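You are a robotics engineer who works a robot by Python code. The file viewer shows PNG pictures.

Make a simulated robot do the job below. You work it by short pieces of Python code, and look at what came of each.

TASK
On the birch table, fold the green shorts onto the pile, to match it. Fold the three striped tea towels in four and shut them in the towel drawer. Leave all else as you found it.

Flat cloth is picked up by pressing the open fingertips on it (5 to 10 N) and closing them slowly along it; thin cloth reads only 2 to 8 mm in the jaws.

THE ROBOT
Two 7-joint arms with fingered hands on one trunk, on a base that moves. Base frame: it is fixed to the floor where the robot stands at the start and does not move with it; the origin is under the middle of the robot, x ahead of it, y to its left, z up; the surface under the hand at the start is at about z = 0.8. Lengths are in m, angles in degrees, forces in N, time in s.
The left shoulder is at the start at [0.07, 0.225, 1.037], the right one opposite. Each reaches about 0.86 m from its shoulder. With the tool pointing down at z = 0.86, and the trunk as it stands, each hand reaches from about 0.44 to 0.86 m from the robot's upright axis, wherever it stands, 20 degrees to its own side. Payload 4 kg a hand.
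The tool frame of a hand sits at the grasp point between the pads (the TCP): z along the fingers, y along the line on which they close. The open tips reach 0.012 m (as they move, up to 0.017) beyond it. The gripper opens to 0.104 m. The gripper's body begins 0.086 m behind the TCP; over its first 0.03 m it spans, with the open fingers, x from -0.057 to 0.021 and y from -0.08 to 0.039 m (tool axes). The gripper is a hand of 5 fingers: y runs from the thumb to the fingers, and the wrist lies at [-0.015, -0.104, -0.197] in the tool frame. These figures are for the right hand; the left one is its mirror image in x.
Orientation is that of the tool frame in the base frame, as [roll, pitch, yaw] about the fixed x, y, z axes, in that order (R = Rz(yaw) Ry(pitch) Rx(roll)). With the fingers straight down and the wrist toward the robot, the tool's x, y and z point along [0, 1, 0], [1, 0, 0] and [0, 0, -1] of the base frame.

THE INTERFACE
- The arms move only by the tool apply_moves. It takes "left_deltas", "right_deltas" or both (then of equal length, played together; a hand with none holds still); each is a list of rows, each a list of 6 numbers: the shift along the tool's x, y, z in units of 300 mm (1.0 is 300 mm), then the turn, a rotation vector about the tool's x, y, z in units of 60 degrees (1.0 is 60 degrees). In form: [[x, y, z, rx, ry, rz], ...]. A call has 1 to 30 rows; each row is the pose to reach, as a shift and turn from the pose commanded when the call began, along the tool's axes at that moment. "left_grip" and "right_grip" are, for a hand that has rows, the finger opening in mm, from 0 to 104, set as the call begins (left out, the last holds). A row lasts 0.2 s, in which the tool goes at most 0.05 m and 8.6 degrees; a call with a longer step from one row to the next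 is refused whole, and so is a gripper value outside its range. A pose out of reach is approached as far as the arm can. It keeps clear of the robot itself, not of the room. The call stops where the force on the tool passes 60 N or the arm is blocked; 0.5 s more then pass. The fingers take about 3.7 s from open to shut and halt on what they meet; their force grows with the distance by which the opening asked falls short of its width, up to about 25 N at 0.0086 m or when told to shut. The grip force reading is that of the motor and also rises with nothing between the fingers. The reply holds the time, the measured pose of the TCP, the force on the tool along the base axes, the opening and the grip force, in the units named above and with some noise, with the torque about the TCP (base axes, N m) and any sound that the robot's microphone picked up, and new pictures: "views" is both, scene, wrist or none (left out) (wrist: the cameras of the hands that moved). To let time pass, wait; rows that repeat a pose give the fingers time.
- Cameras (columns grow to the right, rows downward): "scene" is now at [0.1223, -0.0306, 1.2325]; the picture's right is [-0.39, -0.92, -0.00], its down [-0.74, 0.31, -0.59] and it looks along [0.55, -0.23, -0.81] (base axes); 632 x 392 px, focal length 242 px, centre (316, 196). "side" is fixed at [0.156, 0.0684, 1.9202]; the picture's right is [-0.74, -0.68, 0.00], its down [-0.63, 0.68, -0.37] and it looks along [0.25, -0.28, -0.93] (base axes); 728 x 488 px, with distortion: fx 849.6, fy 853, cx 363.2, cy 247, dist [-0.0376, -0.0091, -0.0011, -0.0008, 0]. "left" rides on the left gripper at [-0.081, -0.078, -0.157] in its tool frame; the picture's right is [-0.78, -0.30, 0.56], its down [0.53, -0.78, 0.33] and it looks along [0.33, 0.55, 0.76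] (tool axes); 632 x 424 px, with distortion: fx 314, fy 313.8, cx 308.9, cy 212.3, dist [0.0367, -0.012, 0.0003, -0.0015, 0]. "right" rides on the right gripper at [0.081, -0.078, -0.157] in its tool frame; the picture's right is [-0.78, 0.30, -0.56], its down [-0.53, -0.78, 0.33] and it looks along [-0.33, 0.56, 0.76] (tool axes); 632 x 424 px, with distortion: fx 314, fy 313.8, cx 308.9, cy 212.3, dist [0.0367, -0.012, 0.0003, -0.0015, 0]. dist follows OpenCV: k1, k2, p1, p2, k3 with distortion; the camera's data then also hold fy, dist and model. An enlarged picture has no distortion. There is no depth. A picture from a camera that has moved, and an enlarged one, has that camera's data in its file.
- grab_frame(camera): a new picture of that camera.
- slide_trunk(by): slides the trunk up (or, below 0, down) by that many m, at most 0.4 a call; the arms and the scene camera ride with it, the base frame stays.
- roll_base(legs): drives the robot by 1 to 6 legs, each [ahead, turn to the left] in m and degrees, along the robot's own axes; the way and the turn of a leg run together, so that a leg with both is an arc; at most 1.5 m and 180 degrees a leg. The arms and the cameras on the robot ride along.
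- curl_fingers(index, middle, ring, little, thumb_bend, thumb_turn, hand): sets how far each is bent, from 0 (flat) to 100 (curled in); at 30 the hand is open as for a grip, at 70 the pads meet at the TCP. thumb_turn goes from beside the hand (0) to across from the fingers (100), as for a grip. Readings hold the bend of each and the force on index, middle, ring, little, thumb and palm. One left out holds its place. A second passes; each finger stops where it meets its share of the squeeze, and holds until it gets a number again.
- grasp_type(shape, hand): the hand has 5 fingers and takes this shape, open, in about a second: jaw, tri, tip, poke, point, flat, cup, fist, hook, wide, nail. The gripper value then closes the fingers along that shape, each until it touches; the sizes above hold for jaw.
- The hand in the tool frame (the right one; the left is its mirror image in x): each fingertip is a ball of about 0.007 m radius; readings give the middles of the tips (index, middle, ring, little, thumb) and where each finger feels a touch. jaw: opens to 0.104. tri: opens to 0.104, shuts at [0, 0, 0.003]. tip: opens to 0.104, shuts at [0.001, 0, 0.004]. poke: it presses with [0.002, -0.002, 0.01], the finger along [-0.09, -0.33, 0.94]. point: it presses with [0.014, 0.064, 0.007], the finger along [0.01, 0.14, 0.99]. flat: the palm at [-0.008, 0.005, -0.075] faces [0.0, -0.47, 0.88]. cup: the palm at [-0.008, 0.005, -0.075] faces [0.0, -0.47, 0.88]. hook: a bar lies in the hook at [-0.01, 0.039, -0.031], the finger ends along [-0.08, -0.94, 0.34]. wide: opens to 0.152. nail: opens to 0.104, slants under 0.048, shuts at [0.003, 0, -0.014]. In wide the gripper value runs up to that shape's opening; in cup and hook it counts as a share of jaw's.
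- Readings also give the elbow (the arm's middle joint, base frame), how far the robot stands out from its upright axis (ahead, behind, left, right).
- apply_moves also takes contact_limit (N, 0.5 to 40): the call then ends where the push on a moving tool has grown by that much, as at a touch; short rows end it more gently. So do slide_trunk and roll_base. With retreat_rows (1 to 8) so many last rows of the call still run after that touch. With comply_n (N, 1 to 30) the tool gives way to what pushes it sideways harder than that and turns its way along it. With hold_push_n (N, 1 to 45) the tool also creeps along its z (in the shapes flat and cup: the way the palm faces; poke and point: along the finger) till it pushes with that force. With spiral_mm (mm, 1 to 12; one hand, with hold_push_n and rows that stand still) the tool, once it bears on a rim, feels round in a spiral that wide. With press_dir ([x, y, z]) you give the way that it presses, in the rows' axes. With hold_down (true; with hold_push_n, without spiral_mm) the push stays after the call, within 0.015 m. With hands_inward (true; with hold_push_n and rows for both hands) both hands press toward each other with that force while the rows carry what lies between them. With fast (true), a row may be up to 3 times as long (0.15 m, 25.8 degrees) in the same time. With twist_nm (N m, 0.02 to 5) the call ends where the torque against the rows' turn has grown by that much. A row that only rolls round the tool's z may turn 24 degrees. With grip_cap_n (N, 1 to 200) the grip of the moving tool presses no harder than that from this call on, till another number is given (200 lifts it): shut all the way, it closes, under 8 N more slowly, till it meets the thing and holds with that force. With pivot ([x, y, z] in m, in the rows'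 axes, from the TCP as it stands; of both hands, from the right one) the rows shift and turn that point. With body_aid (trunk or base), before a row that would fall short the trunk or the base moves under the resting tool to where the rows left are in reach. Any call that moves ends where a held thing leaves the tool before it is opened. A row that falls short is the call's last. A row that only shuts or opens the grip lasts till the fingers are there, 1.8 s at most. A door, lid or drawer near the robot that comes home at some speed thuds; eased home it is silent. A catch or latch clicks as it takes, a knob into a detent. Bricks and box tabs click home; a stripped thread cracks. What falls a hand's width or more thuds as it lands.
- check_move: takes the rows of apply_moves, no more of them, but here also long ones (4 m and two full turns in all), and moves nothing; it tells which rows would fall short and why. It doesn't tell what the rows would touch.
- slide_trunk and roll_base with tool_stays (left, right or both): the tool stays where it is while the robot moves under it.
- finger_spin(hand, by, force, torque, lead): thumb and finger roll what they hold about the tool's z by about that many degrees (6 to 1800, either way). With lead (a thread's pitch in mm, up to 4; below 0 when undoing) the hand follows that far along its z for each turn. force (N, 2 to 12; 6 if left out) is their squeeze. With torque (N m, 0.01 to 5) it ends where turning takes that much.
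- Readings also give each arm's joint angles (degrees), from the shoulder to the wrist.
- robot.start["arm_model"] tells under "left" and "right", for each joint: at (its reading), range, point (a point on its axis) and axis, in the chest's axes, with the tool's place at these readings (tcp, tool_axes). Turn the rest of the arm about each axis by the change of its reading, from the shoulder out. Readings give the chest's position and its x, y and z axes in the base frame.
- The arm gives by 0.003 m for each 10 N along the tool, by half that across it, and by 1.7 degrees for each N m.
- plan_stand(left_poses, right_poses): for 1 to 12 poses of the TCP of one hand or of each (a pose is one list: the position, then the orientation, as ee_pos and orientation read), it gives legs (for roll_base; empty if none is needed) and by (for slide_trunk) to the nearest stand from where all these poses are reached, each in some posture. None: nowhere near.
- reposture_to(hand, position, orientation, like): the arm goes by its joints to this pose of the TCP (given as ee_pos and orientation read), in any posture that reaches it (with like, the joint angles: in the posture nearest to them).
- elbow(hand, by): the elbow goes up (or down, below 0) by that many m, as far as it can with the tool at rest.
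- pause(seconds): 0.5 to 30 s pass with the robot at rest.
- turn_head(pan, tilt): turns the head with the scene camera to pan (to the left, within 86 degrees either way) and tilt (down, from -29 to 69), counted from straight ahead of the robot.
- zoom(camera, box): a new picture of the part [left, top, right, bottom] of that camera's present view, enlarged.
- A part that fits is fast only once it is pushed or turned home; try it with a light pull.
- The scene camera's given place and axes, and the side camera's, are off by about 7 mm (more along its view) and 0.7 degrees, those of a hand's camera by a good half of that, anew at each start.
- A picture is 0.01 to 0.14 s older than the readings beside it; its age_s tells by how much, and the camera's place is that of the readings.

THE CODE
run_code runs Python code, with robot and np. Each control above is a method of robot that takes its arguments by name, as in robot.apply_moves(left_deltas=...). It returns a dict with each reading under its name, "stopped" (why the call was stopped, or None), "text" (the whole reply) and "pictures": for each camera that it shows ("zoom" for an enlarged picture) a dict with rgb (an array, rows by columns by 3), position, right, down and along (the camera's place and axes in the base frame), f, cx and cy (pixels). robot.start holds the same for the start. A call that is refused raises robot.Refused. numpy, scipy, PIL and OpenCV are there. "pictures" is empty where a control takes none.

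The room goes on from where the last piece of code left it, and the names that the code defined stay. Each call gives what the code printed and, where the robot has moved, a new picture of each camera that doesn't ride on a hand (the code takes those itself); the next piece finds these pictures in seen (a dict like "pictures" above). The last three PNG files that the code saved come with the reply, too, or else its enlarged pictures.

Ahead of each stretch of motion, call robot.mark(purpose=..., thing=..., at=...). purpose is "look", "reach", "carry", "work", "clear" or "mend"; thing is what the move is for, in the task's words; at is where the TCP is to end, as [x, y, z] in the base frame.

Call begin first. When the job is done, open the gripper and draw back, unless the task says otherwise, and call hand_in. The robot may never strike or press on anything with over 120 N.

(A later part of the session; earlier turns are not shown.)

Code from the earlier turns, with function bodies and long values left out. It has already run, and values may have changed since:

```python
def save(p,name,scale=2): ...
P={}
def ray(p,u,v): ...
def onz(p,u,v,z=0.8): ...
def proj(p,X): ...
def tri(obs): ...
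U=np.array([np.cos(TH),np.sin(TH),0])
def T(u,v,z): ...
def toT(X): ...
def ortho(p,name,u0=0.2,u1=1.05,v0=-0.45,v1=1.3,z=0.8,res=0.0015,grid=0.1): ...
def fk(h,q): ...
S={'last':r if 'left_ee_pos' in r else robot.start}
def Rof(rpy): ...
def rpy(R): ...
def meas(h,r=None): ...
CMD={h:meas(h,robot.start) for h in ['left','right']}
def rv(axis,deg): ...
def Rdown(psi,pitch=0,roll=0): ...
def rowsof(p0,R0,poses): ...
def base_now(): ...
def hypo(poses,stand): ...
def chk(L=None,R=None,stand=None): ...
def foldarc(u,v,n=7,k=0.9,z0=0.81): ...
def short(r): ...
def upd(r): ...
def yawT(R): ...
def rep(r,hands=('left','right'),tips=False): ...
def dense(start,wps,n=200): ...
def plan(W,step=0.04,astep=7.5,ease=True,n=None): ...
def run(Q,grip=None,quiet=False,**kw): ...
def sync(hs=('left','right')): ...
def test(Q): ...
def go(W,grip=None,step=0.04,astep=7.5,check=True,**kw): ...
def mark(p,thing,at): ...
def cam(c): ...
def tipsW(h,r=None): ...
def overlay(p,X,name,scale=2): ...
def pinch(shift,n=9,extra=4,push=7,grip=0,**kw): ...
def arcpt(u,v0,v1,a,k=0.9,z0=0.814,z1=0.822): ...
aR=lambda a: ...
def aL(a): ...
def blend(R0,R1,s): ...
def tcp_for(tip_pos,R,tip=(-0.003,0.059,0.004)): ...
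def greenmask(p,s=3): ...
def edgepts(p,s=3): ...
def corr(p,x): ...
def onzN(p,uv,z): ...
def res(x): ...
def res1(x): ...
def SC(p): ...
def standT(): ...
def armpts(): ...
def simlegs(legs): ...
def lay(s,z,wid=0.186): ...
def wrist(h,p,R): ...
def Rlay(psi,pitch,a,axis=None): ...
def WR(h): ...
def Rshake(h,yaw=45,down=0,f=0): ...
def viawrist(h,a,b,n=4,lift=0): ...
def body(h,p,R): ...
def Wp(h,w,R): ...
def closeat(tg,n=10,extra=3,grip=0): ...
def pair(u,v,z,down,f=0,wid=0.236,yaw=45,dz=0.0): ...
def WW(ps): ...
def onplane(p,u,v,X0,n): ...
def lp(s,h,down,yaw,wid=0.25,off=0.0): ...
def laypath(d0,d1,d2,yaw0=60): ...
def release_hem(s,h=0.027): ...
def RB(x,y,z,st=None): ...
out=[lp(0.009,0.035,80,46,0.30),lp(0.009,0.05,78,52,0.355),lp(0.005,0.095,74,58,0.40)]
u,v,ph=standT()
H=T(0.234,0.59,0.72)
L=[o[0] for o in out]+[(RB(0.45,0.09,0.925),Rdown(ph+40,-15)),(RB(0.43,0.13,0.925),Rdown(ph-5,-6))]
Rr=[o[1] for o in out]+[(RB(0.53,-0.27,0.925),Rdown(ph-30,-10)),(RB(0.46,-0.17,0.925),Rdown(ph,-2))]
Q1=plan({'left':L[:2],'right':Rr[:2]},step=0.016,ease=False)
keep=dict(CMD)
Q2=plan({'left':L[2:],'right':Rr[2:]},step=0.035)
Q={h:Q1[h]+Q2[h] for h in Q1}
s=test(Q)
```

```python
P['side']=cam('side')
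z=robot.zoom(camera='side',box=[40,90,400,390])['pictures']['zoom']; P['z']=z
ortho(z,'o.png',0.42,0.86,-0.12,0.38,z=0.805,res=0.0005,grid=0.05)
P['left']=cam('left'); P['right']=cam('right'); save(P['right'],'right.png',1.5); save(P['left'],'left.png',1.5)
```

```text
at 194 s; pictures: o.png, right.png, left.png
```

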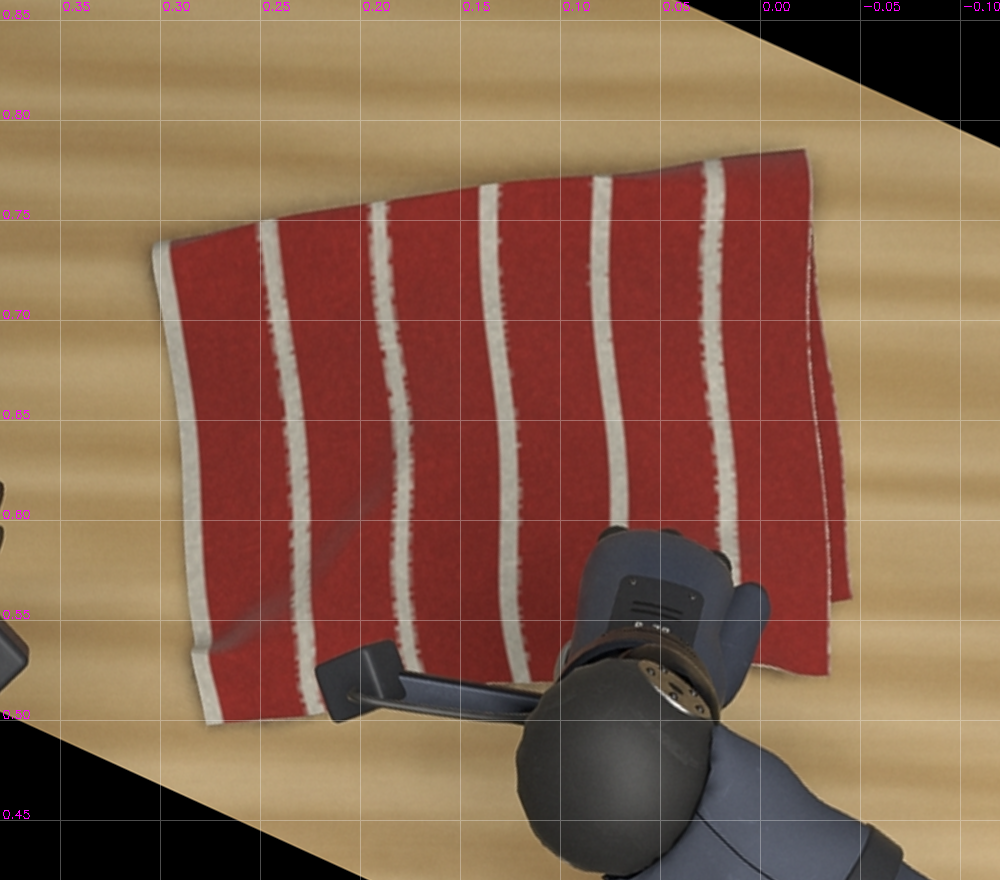

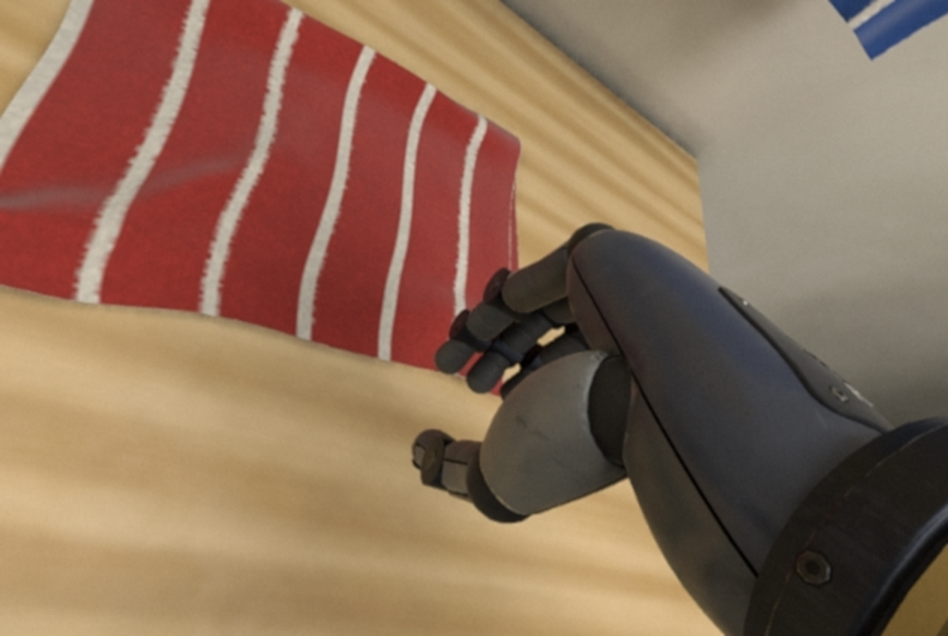

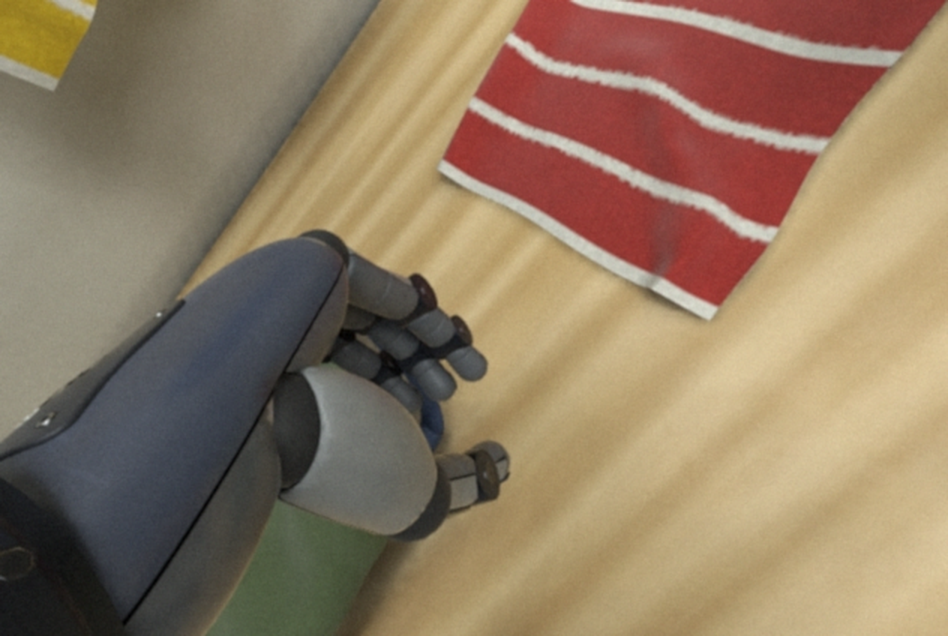

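```python
mark('reach','towel drawer',CMD['left'][0])
r=upd(robot.elbow(hand='left',by=-0.2)); rep(r,['left'])
for legs in ([[0,80],[-0.3,10]],[[0,85],[-0.3,0]],[[0,90],[-0.3,-5]],[[0,100],[-0.3,-15]],[[0,105],[-0.3,-20]]): print(legs,simlegs(legs))
```

```text
t 195.7 stopped: None
  left T [0.5174 0.3711 0.9247] err mm [ 0.6  0.6 -0.3] ang 0.1 F [0.6 0.2 0.2] gap 0.0234 gf 0.1 [0.0, 0.0, 0.0, 0.1, 0.0, 0.0] q [24.7, 26.4, -35.0, 131.9, 20.5, -107.9, 42.6] elb [0.36 0.65 0.95]
[[0, 80], [-0.3, 10]] {'end': array([-0.03 ,  0.067, 75.8  ]), 'maxv': np.float64(0.885), 'maxu': np.float64(0.657), 'base_maxu': np.float64(0.068), 'base_minv': np.float64(0.067)}
[[0, 85], [-0.3, 0]] {'end': array([-0.031,  0.067, 70.8  ]), 'maxv': np.float64(0.887), 'maxu': np.float64(0.657), 'base_maxu': np.float64(0.068), 'base_minv': np.float64(0.067)}
[[0, 90], [-0.3, -5]] {'end': array([-0.018,  0.063, 70.8  ]), 'maxv': np.float64(0.887), 'maxu': np.float64(0.657), 'base_maxu': np.float64(0.068), 'base_minv': np.float64(0.063)}
[[0, 100], [-0.3, -15]] {'end': array([ 0.007,  0.057, 70.8  ]), 'maxv': np.float64(0.887), 'maxu': np.float64(0.657), 'base_maxu': np.float64(0.068), 'base_minv': np.float64(0.057)}
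[[0, 105], [-0.3, -20]] {'end': array([ 0.02 ,  0.055, 70.8  ]), 'maxv': np.float64(0.889), 'maxu': np.float64(0.657), 'base_maxu': np.float64(0.068), 'base_minv': np.float64(0.055)}
at 196 s; pictures: scene, side
```

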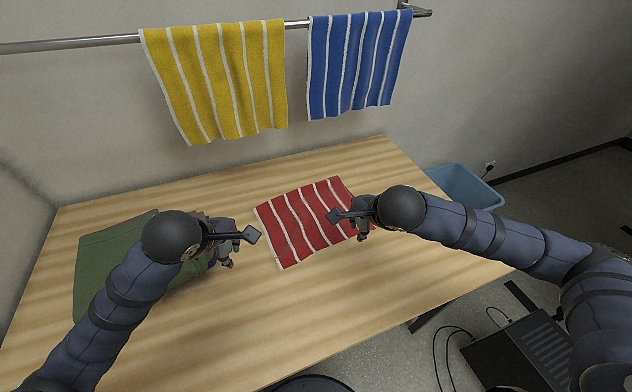

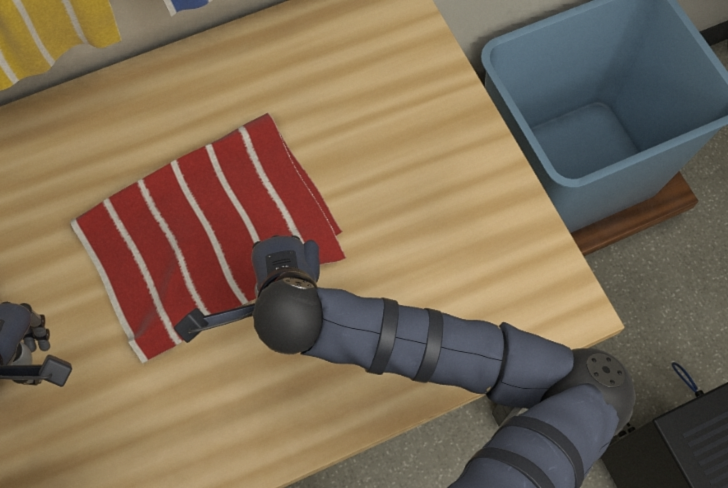

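```python
sc=SC(seen['scene']); sd=seen['side']
z=robot.zoom(camera='scene',box=[400,260,632,392])['pictures']['zoom']; save(z,'a.png',1.5)
print(z['rgb'].shape)
for px in [(462,349),(490,392),(545,311),(410,330),(430,392),(440,335)]:
    print(px,toT(onz(sc,*px,0.0)).round(3),toT(onz(sc,*px,0.18)).round(3))
for legs in ([[0,70],[-0.33,25]],[[0,65],[-0.33,35]],[[0,60],[-0.32,45]],[[0,70],[-0.32,35]],[[0,60],[-0.08,40],[-0.23,0]]): print(legs,simlegs(legs))
```

```text
(392, 632, 3)
(462, 349) [ 0.155 -0.488  0.   ] [ 0.16  -0.388  0.18 ]
(490, 392) [-0.025 -0.481  0.   ] [ 0.004 -0.382  0.18 ]
(545, 311) [ 0.125 -1.057  0.   ] [ 0.135 -0.885  0.18 ]
(410, 330) [ 0.324 -0.296  0.   ] [ 0.308 -0.22   0.18 ]
(430, 392) [ 0.077 -0.225  0.   ] [ 0.093 -0.158  0.18 ]
(440, 335) [ 0.247 -0.428  0.   ] [ 0.24  -0.335  0.18 ]
[[0, 70], [-0.33, 25]] {'end': array([-0.053,  0.046, 80.8  ]), 'maxv': np.float64(0.868), 'maxu': np.float64(0.654), 'base_maxu': np.float64(0.068), 'base_minv': np.float64(0.046)}
[[0, 65], [-0.33, 35]] {'end': array([-0.052,  0.048, 85.8  ]), 'maxv': np.float64(0.855), 'maxu': np.float64(0.646), 'base_maxu': np.float64(0.068), 'base_minv': np.float64(0.048)}
[[0, 60], [-0.32, 45]] {'end': array([-0.047,  0.06 , 90.8  ]), 'maxv': np.float64(0.838), 'maxu': np.float64(0.641), 'base_maxu': np.float64(0.068), 'base_minv': np.float64(0.06)}
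[[0, 70], [-0.32, 35]] {'end': array([-0.022,  0.048, 90.8  ]), 'maxv': np.float64(0.868), 'maxu': np.float64(0.654), 'base_maxu': np.float64(0.068), 'base_minv': np.float64(0.048)}
[[0, 60], [-0.08, 40], [-0.23, 0]] {'end': array([ 0.019,  0.049, 85.8  ]), 'maxv': np.float64(0.854), 'maxu': np.float64(0.641), 'base_maxu': np.float64(0.068), 'base_minv': np.float64(0.049)}
at 196 s; pictures: a.png
```

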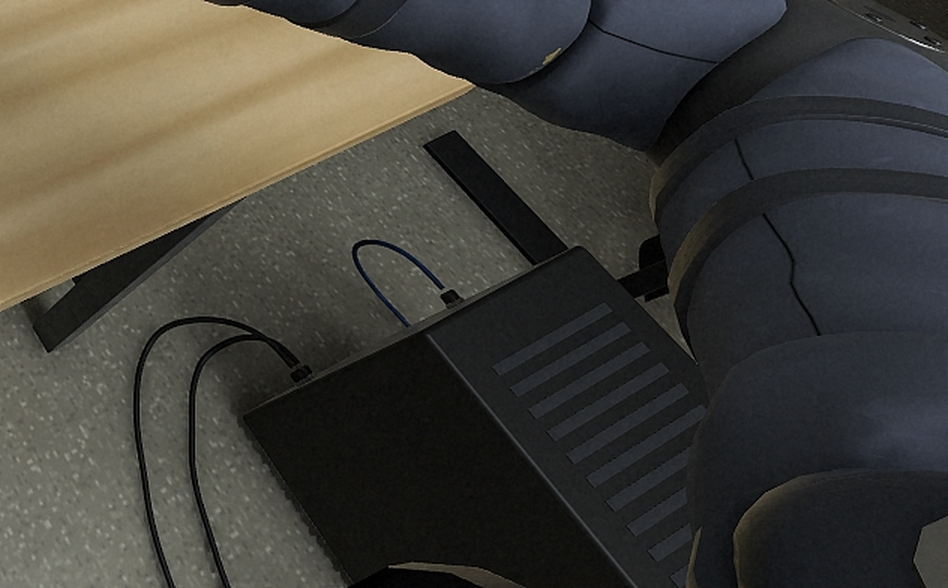

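```python
legs=[[0,60],[-0.08,40],[-0.205,-8]]; print(simlegs(legs))
e=simlegs(legs)['end']
mark('reach','towel drawer',RB(0.43,0.13,0.925,tuple(e)))
r=upd(robot.roll_base(legs=legs)); sync(); rep(r); print(standT())
P['scene']=r['pictures']['scene']; save(P['scene'],'scene.png',1.6)
```

```text
{'end': array([ 0.007,  0.076, 77.8  ]), 'maxv': np.float64(0.854), 'maxu': np.float64(0.641), 'base_maxu': np.float64(0.068), 'base_minv': np.float64(0.076)}
t 202.4 stopped: None
  left T [-0.0218  0.5251  0.9242] err mm [ 0.4  0.8 -0.5] ang 0.0 F [-0.8  1.5  1.4] gap 0.0234 gf 0.0 [0.0, 0.1, 0.1, 0.0, 0.0, 0.0] q [24.7, 26.4, -35.1, 131.9, 20.4, -107.9, 42.7] elb [-0.3   0.37  0.95]
  right T [0.2768 0.486  0.925 ] err mm [ 0.1  0.8 -0.6] ang 0.0 F [ 0.3  0.1 -0.7] gap 0.023 gf 0.1 [0.0, 0.1, 0.1, 0.0, 0.1, 0.0] q [46.7, 50.3, -59.9, 130.3, 33.6, -89.0, 66.8] elb [0.52 0.21 1.07]
(np.float64(0.007428869421327557), np.float64(0.07749878643643954), np.float64(77.0))
at 202 s; pictures: scene, side, scene.png
```

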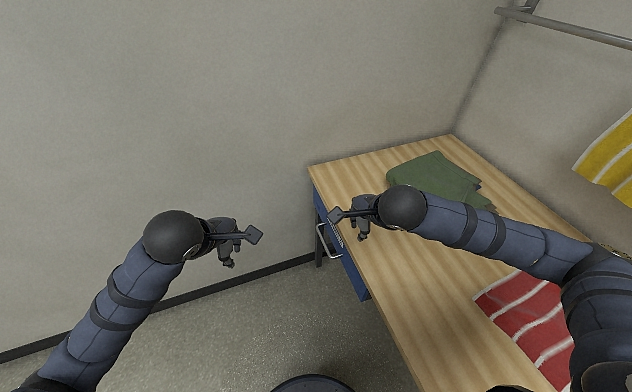

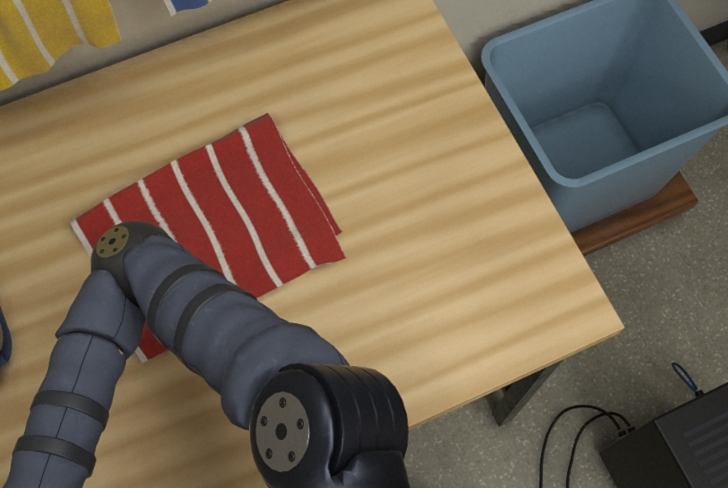

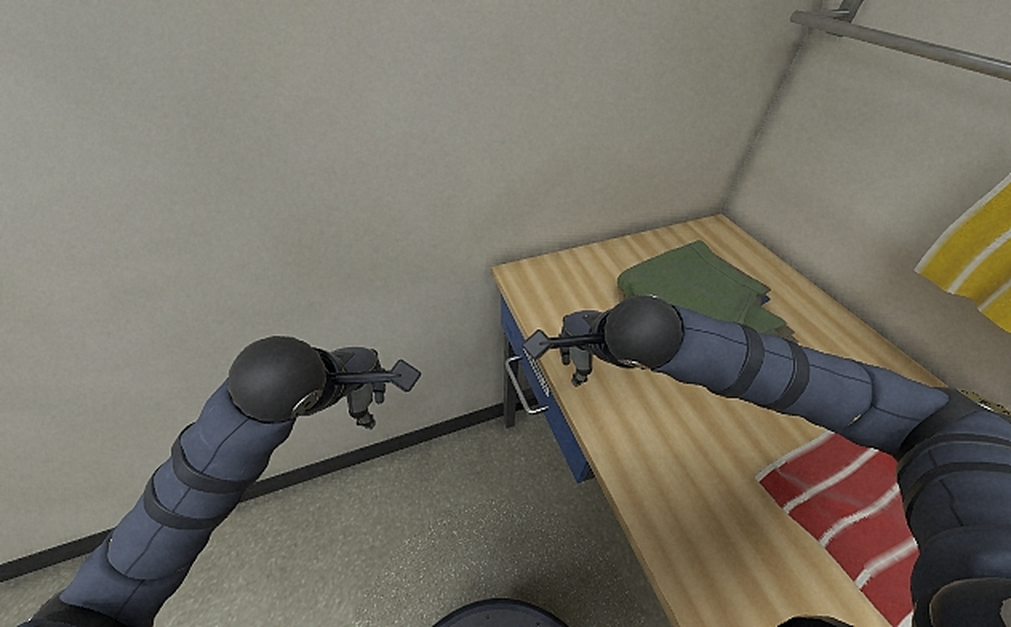

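```python
z=robot.zoom(camera='scene',box=[280,190,400,310])['pictures']['zoom']; P['zd']=z; save(z,'a.png',2)
P['left']=cam('left'); P['right']=cam('right'); save(P['right'],'right.png',1.5); save(P['left'],'left.png',1.5)
print(z['rgb'].shape)
```

```text
(392, 632, 3)
at 202 s; pictures: a.png, right.png, left.png
```

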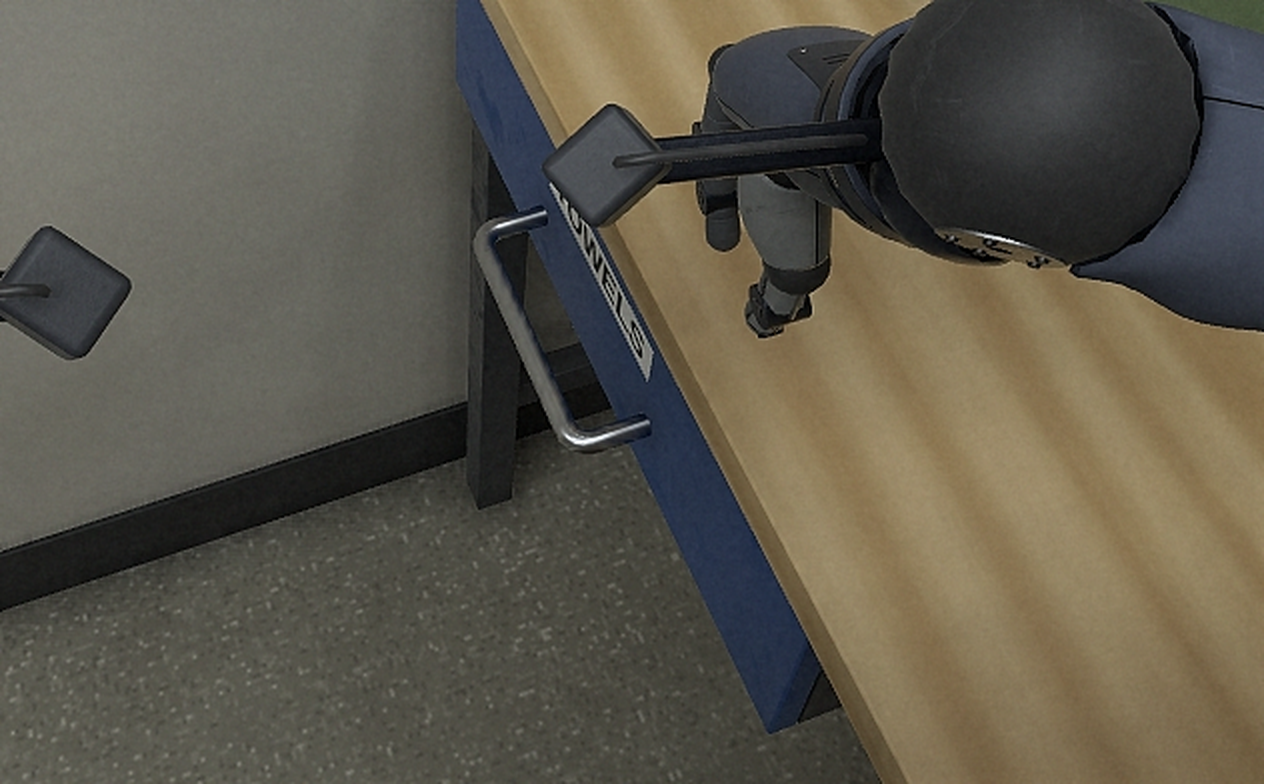

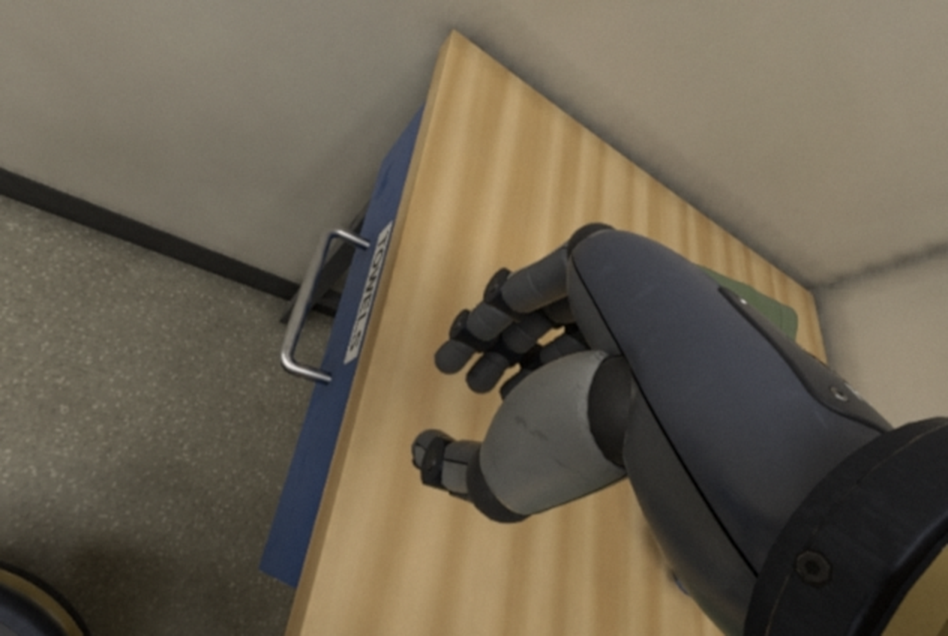

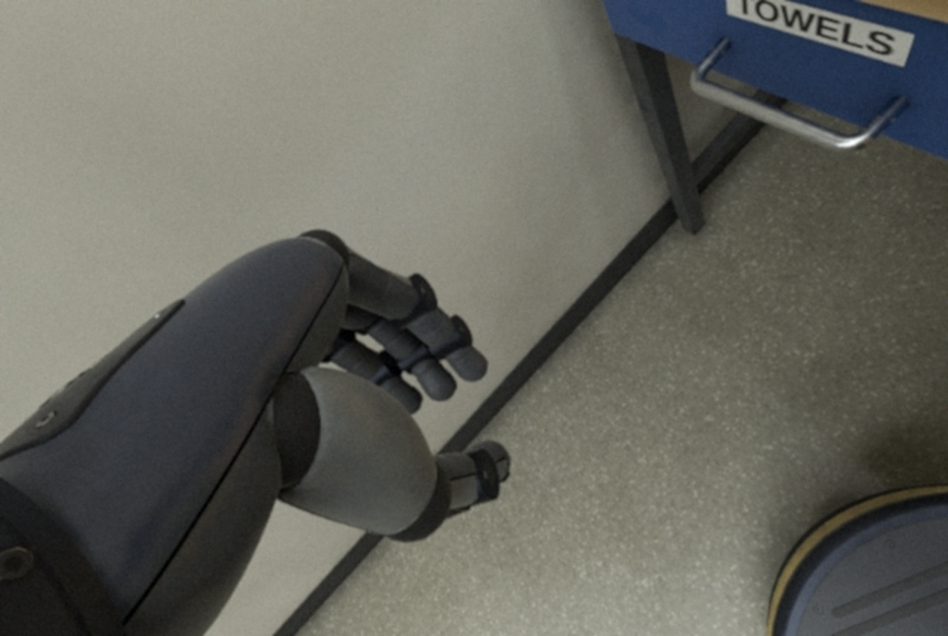

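```python
zs=SC(P['zd']); L_,R_=P['left'],P['right']
def t3(*obs):
    X,e=tri([(p,(x+0.5)/s-0.5,(y+0.5)/s-0.5) for p,s,x,y in obs]); return toT(X).round(4),np.round(e,4)
print('far post ',t3((zs,2,545,215),(R_,1.5,367,245),(L_,1.5,726,44)))
print('near post',t3((zs,2,647,426),(R_,1.5,330,378),(L_,1.5,902,103)))
print('far bend ',t3((zs,2,485,236),(R_,1.5,330,235),(L_,1.5,697,82)))
print('near bend',t3((zs,2,574,440),(R_,1.5,287,363),(L_,1.5,851,143)))
print('label near bottom',t3((zs,2,648,381),(R_,1.5,345,362),(L_,1.5,906,66)))
print('front near bottom',t3((zs,2,770,733),(R_,1.5,261,569)))
print('front far bottom',t3((zs,2,457,78),(L_,1.5,615,33)))
sc=SC(P['scene'])
print('table corner',t3((sc,1.6,493,266),(R_,1.5,453,30)))
print('wall foot',[toT(onz(sc,x/1.6,y/1.6,0)).round(3) for x,y in [(0,580),(250,503),(500,417)]])
```

```text
far post  (array([0.276 , 0.6726, 0.7138]), array([0.0021, 0.0028, 0.0022]))
near post (array([0.2776, 0.5417, 0.7063]), array([0.0027, 0.0045, 0.003 ]))
far bend  (array([0.2425, 0.6723, 0.7087]), array([0.0038, 0.0027, 0.0015]))
near bend (array([0.2412, 0.5461, 0.7066]), array([0.0035, 0.0031, 0.0015]))
label near bottom (array([0.2759, 0.5458, 0.7438]), array([0.0021, 0.0044, 0.0031]))
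front near bottom (array([0.2833, 0.4021, 0.6427]), array([0.0015, 0.0015]))
front far bottom (array([0.2709, 0.7997, 0.6871]), array([0.0037, 0.0037]))
table corner (array([0.285 , 0.9012, 0.7926]), array([0.0005, 0.0005]))
wall foot [array([-1.297,  0.921,  0.   ]), array([-0.607,  0.896,  0.   ]), array([0.302, 0.899, 0.   ])]
at 202 s; pictures: none, as the robot has not moved
```

```python
H=T(0.239,0.597,0.712); Rh=Rdown(0,42)
G=H+0.006*Rh[:,2]-0.002*Rh[:,1]
pre=G-0.06*Rh[:,2]
W={'left':[(T(0.08,0.57,0.86),Rdown(35,18)),(pre,Rh)]}
Q=plan(W); 
full={'left':Q['left']+[(G,Rh),(G-0.1*U,Rh),(G-0.2*U,Rh),(G-0.32*U,Rh)]}
s=test(full); print(s,len(Q['left']))
if not s:
    mark('reach','towel drawer handle',G)
    r=run(Q,{'left':34},views='wrist'); P['l2']=r['pictures']['left']; save(P['l2'],'left.png',2)
```

```text
{} 13
t 205.6 stopped: None
  left T [0.2022 0.5967 0.7498] err mm [ 0.9 -0.3 -1. ] ang 0.3 F [-2.   0.3 -0.6] gap 0.0317 gf 0.1 [0.0, 0.0, 0.1, 0.0, 0.1, 0.0] q [32.1, 8.0, -44.4, 49.2, 120.7, -48.5, -105.7] elb [-0.19  0.39  0.94]
  * left joints allow a turn about the tool's z of : [40.0, -80.0]
at 206 s; pictures: scene, side, left.png
```

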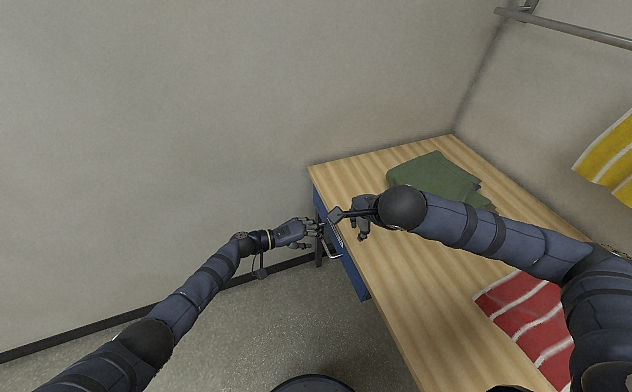

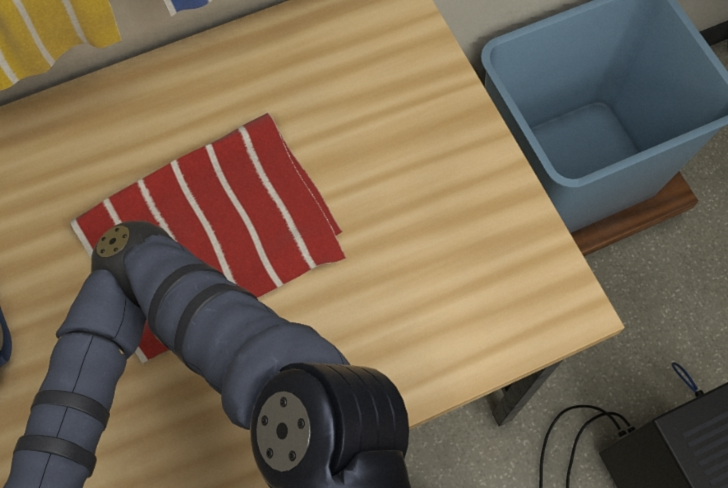

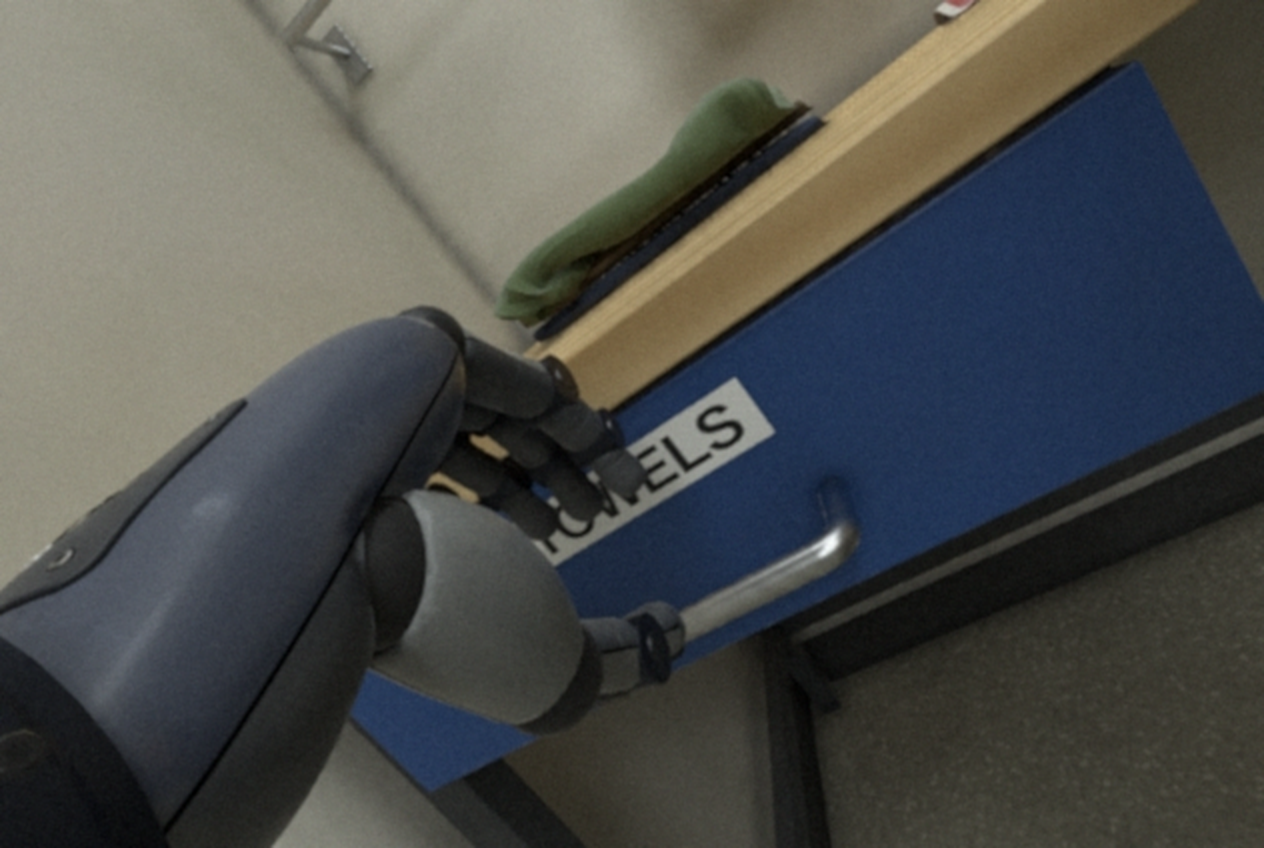

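```python
l2=P['l2']
print('near post',t3((zs,2,647,426),(R_,1.5,330,378),(L_,1.5,902,103),(l2,2,831,490)), t3((R_,1.5,330,378),(l2,2,831,490)), t3((zs,2,647,426),(l2,2,831,490)))
print('near bend',t3((zs,2,574,440),(R_,1.5,287,363),(L_,1.5,851,143),(l2,2,842,540)), t3((R_,1.5,287,363),(l2,2,842,540)))
print('label',t3((R_,1.5,345,362),(l2,2,775,432)))
for u0 in (0.237,0.241):
    print([toT(onplane(l2,x/2,y/2,T(u0,0,0),U)).round(4) for x,y in [(700,620),(800,567)]])
print('front corners',[toT(onplane(l2,x/2,y/2,T(0.274,0,0),U)).round(4) for x,y in [(1140,62),(433,790),(1264,395),(1190,2),(1130,52),(1030,0)]])
```

```text
near post (array([0.2832, 0.5474, 0.6908]), array([0.0034, 0.0031, 0.0063, 0.0023])) (array([0.2844, 0.5502, 0.6889]), array([0.0008, 0.0008])) (array([0.28  , 0.5483, 0.6906]), array([0.0006, 0.0006]))
near bend (array([0.2454, 0.5512, 0.6917]), array([0.0043, 0.0013, 0.0049, 0.0018])) (array([0.247 , 0.5524, 0.6888]), array([0.0005, 0.0005]))
label (array([0.2835, 0.5551, 0.724 ]), array([0.0017, 0.0017]))
[array([0.237 , 0.611 , 0.6928]), array([0.237 , 0.5677, 0.6927])]
[array([0.241 , 0.6129, 0.6903]), array([0.241 , 0.5688, 0.6903])]
front corners [array([0.274 , 0.4026, 0.765 ]), array([0.274 , 0.8169, 0.6562]), array([0.274 , 0.4143, 0.6468]), array([0.274 , 0.3866, 0.771 ]), array([0.274 , 0.4035, 0.7691]), array([0.274 , 0.4183, 0.7989])]
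at 206 s; pictures: none, as the robot has not moved
```

```python
H=T(0.2445,0.600,0.690)
G=H+0.006*Rh[:,2]-0.002*Rh[:,1]
Q=plan({'left':[(G-0.028*Rh[:,2],Rh),(G,Rh)]},step=0.014)
s=test({'left':Q['left']+[(G-0.1*U,Rh),(G-0.2*U,Rh),(G-0.33*U,Rh)]}); print(s)
if not s:
    mark('reach','towel drawer handle',G)
    r=run(Q,views='wrist',contact_limit=9); P['l3']=r['pictures']['left']; save(P['l3'],'left.png',2)
    z=robot.zoom(camera='scene',box=[280,200,380,290])['pictures']['zoom']; save(z,'a.png',1.5)
```

```text
{'left ': 'row 6, 7, 8, 9 (row 6: the arm is stretched; short by 0.011 m and 0.0 degrees; another posture of the arm reaches the last pose; with body_aid the robot looks for a place from which the rows are in reach)'}
at 206 s; pictures: scene, side
```

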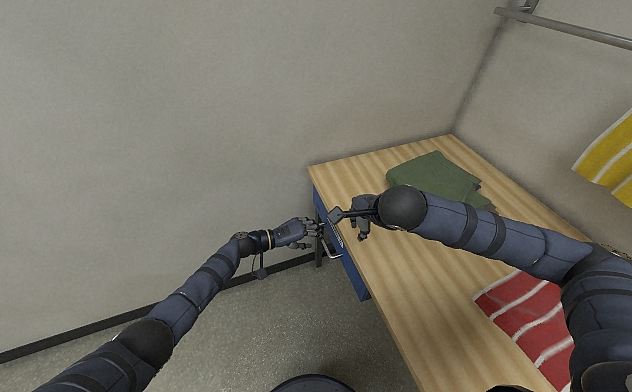

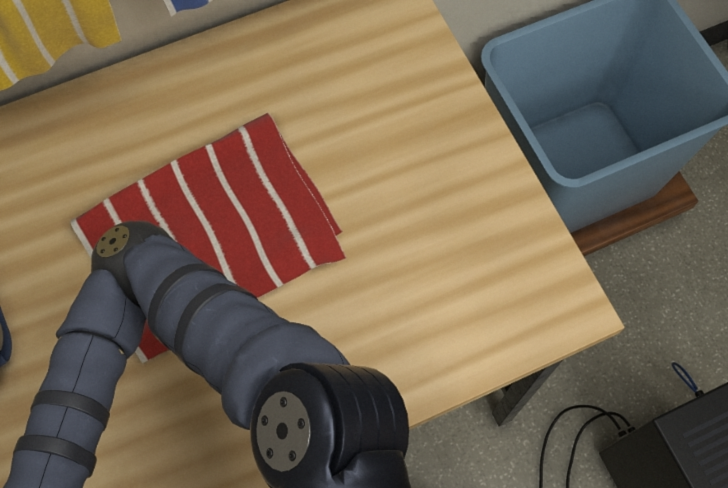

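```python
mark('reach','towel drawer handle',G)
r=upd(robot.slide_trunk(by=-0.06,tool_stays='left')); sync(); rep(r); print(r['chest position'])
Q=plan({'left':[(G-0.028*Rh[:,2],Rh),(G,Rh)]},step=0.014)
s=test({'left':Q['left']+[(G-0.1*U,Rh),(G-0.2*U,Rh),(G-0.33*U,Rh)]}); print(s)
if not s:
    r=run(Q,views='wrist',contact_limit=9); P['l3']=r['pictures']['left']; save(P['l3'],'left.png',2)
    z=robot.zoom(camera='scene',box=[280,190,380,280])['pictures']['zoom']; save(z,'a.png',1.5)
```

```text
t 207.2 stopped: None
  left T [0.2021 0.5974 0.7507] err mm [ 0.1 -0.1 -0.4] ang 0.0 F [-1.8 -0.7 -0.8] gap 0.0317 gf 0.0 [0.1, 0.1, 0.0, 0.0, 0.0, 0.0] q [33.4, 14.7, -48.8, 65.1, 117.4, -42.2, -91.4] elb [-0.22  0.4   0.89]
  right T [0.2768 0.485  0.8654] err mm [ 0.1 -0.2 -0.2] ang 0.0 F [0.5 0.1 0.6] gap 0.023 gf 0.2 [0.0, 0.0, 0.0, 0.1, 0.0, 0.0] q [46.6, 50.3, -59.9, 130.3, 33.6, -89.1, 66.8] elb [0.52 0.21 1.01]
[0.0355, 0.0704, 1.1548]
{}
t 210.9 stopped: None
  left T [0.2474 0.5988 0.6839] err mm [ 0.4 -1.2 -0.3] ang 0.5 F [-2.5 -0.2 -0.1] gap 0.0317 gf 0.0 [0.0, 0.1, 0.0, 0.1, 0.0, 0.0] q [36.1, -0.7, -42.6, 36.4, 120.5, -49.7, -110.6] elb [-0.13  0.39  0.9 ]
  * left joints allow a turn about the tool's z of : [10.0, -70.0]
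at 211 s; pictures: scene, side, left.png, a.png
```

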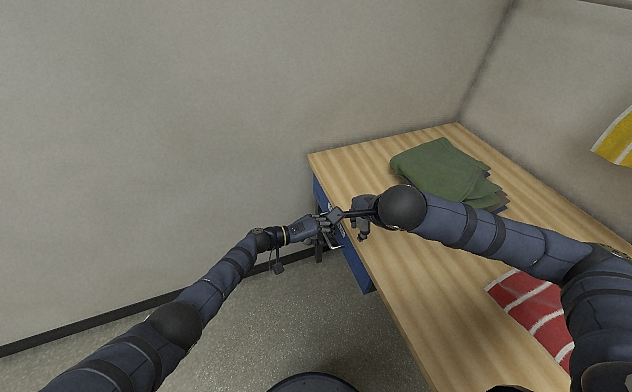

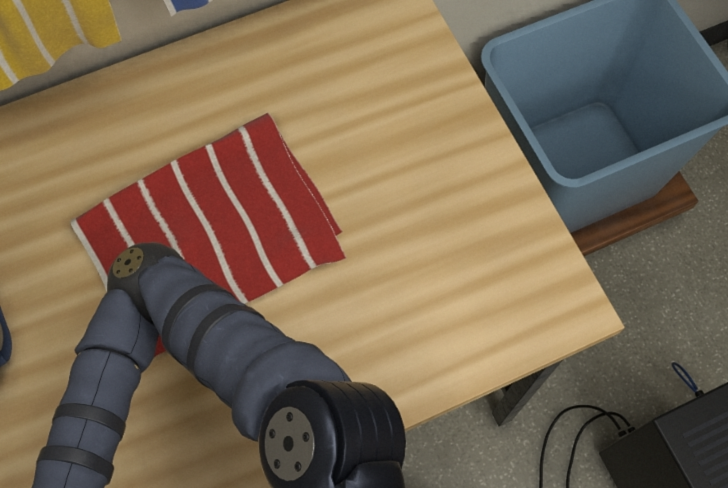

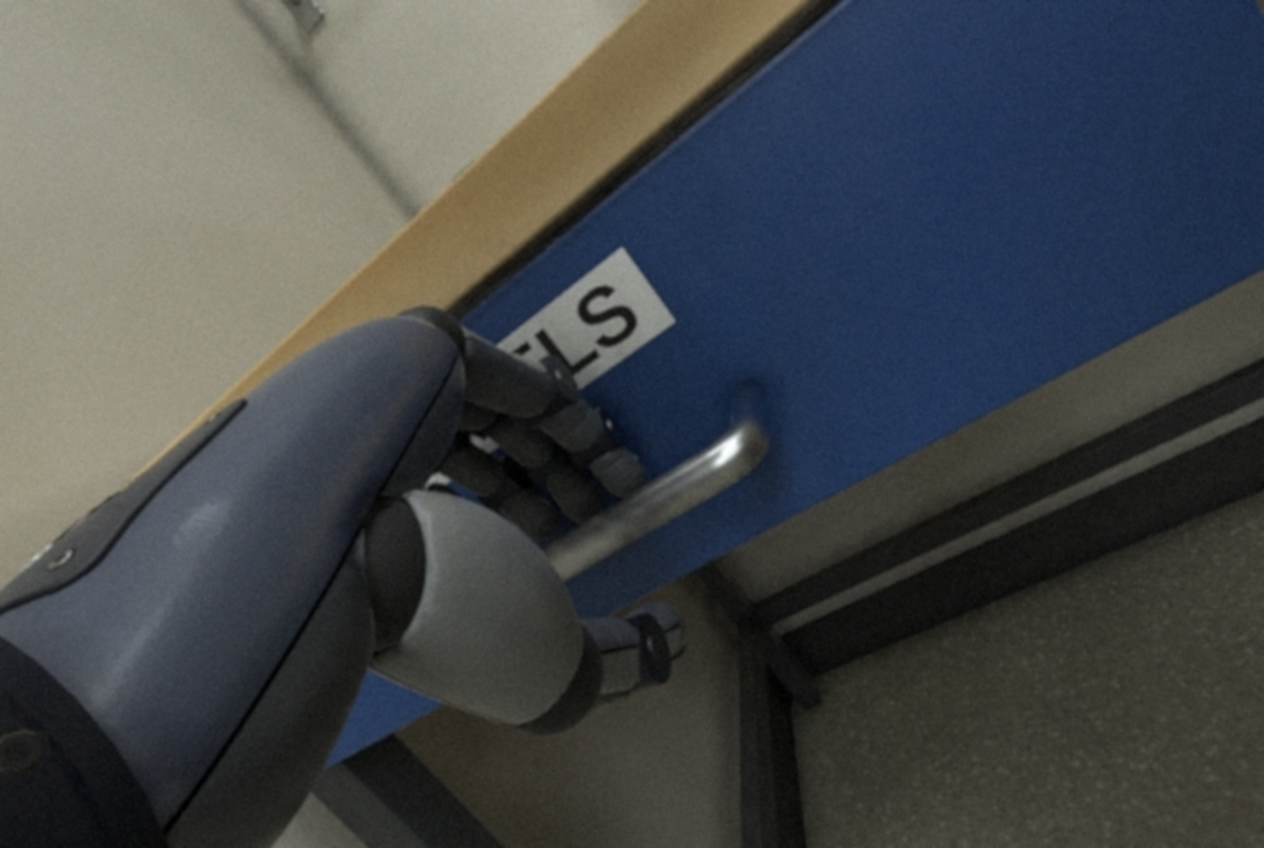

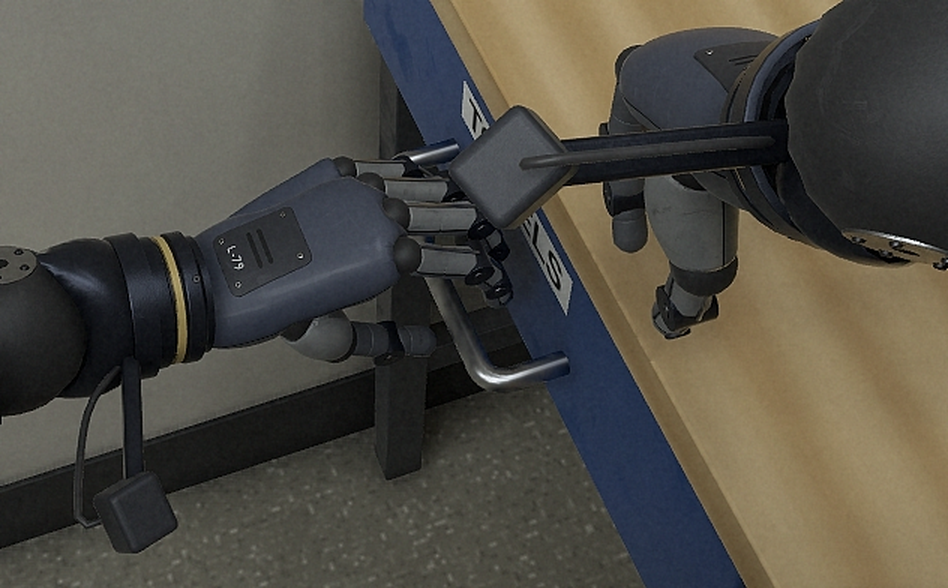

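```python
print(t3((l2,2,842,540),(P['l3'],2,748,442),(R_,1.5,287,363)))
mark('work','towel drawer',G-0.28*U)
r=run({'left':[(G,Rh)]},{'left':0}); rep(r,['left'],tips=True)
if r['left_finger_gap']>0.002 or r['left_grasp_force']>5:
    r=run({'left':[(G-0.005*(i+1)*U,Rh) for i in range(5)]},contact_limit=25)
```

```text
(array([0.2467, 0.5516, 0.6897]), array([0.0008, 0.0012, 0.001 ]))
t 212.6 stopped: None
  left T [0.2486 0.599  0.683 ] err mm [ 1.6 -1.  -1.2] ang 0.2 F [ 4.9  1.  -1.6] gap 0.0003 gf 25.4 [13.5, 3.5, 1.4, 6.4, 19.6, 0.1] q [36.2, -0.8, -42.6, 36.2, 120.4, -49.5, -110.9] elb [-0.13  0.4   0.9 ]
  * left_mean force : [-0.57, -0.08, -0.25]
  * left_touch : [[-0.0091, 0.008, -0.0054], [0.0098, 0.0057, -0.0028], [0.0279, 0.0077, -0.0041], [0.0431, 0.0084, -0.0111], [-0.0007, -0.0021, -0.0062]]
  * right_mean force : [0.38, -0.2, 0.75]
  * left joints allow a turn about the tool's z of : [10.0, -70.0]
t 212.6 stopped: None
  left T [0.2486 0.599  0.683 ] err mm [ 1.6 -1.  -1.2] ang 0.2 F [ 4.9  1.  -1.6] gap 0.0003 gf 25.4 [13.5, 3.5, 1.4, 6.4, 19.6, 0.1] q [36.2, -0.8, -42.6, 36.2, 120.4, -49.5, -110.9] elb [-0.13  0.4   0.9 ]
    tips [[np.float64(0.257), np.float64(0.592), np.float64(0.685)], [np.float64(0.255), np.float64(0.61), np.float64(0.685)], [np.float64(0.257), np.float64(0.627), np.float64(0.691)], [np.float64(0.251), np.float64(0.642), np.float64(0.7)], [np.float64(0.247), np.float64(0.598), np.float64(0.679)]]
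  * left_mean force : [-0.57, -0.08, -0.25]
  * left_touch : [[-0.0091, 0.008, -0.0054], [0.0098, 0.0057, -0.0028], [0.0279, 0.0077, -0.0041], [0.0431, 0.0084, -0.0111], [-0.0007, -0.0021, -0.0062]]
  * right_mean force : [0.38, -0.2, 0.75]
  * left joints allow a turn about the tool's z of : [10.0, -70.0]
t 214.0 stopped: None
  left T [0.2227 0.5979 0.6815] err mm [ 0.7 -2.1 -2.7] ang 0.4 F [ 1.9 -2.2 -0.9] gap 0.0 gf 25.3 [14.6, 3.6, 1.6, 6.0, 22.2, 0.1] q [33.8, 3.1, -42.4, 41.7, 119.6, -50.2, -109.0] elb [-0.16  0.39  0.89]
  * left_touch : [[-0.0034, 0.0071, -0.0044], [0.0095, 0.0044, -0.002], [0.0272, 0.0071, -0.0045], [0.0426, 0.0101, -0.011], [0.0013, 0.0003, -0.0047]]
  * left joints allow a turn about the tool's z of : [20.0, -70.0]
at 214 s; pictures: scene, side
```

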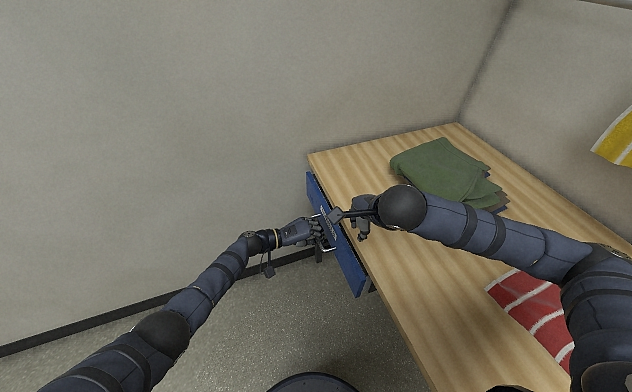

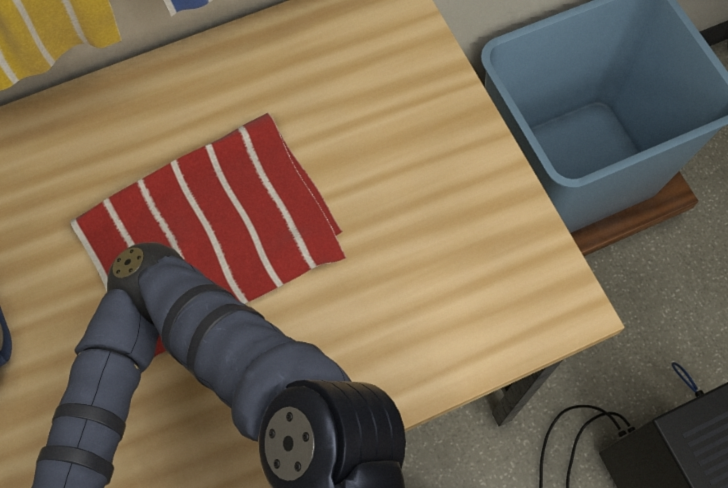

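```python
G2=G+np.array([0,0,-0.001])
r=run({'left':[(G2-d*U,Rh) for d in np.arange(0.04,0.161,0.015)]})
if not r['stopped']:
    r=run({'left':[(G2-d*U,Rh) for d in np.arange(0.17,0.301,0.01)]},contact_limit=10)
P['scene']=cam('scene'); save(P['scene'],'scene.png',1.6)
```

```text
t 216.3 stopped: None
  left T [0.0874 0.6012 0.6811] err mm [ 0.3  1.2 -2.1] ang 0.2 F [ 1.6  3.3 -0.5] gap 0.0 gf 25.0 [16.2, 0.1, 0.1, 6.7, 21.6, 0.0] q [26.1, 20.8, -40.0, 57.0, 124.4, -56.2, -107.2] elb [-0.27  0.37  0.88]
  * left_touch : [[-0.0138, 0.0084, -0.0109], None, None, [0.0421, 0.0071, -0.0122], [-0.0009, -0.0025, -0.0092]]
  * left joints allow a turn about the tool's z of : [90.0, -90.0]
t 222.3 stopped: None
  left T [-0.0526  0.6007  0.6807] err mm [ 0.4  0.7 -2.5] ang 0.4 F [ 1.6  4.1 -0.9] gap 0.0 gf 24.4 [3.3, 0.0, 4.1, 4.0, 24.0, 0.0] q [20.7, 33.2, -32.9, 57.6, 129.8, -68.8, -111.5] elb [-0.34  0.35  0.9 ]
  * left_touch : [[-0.0074, 0.0075, -0.0128], None, [0.027, 0.0064, -0.008], [0.0422, 0.0074, -0.0127], [-0.0008, -0.0013, -0.0052]]
  * left joints allow a turn about the tool's z of : [80.0, -100.0]
at 222 s; pictures: scene, side, scene.png
```

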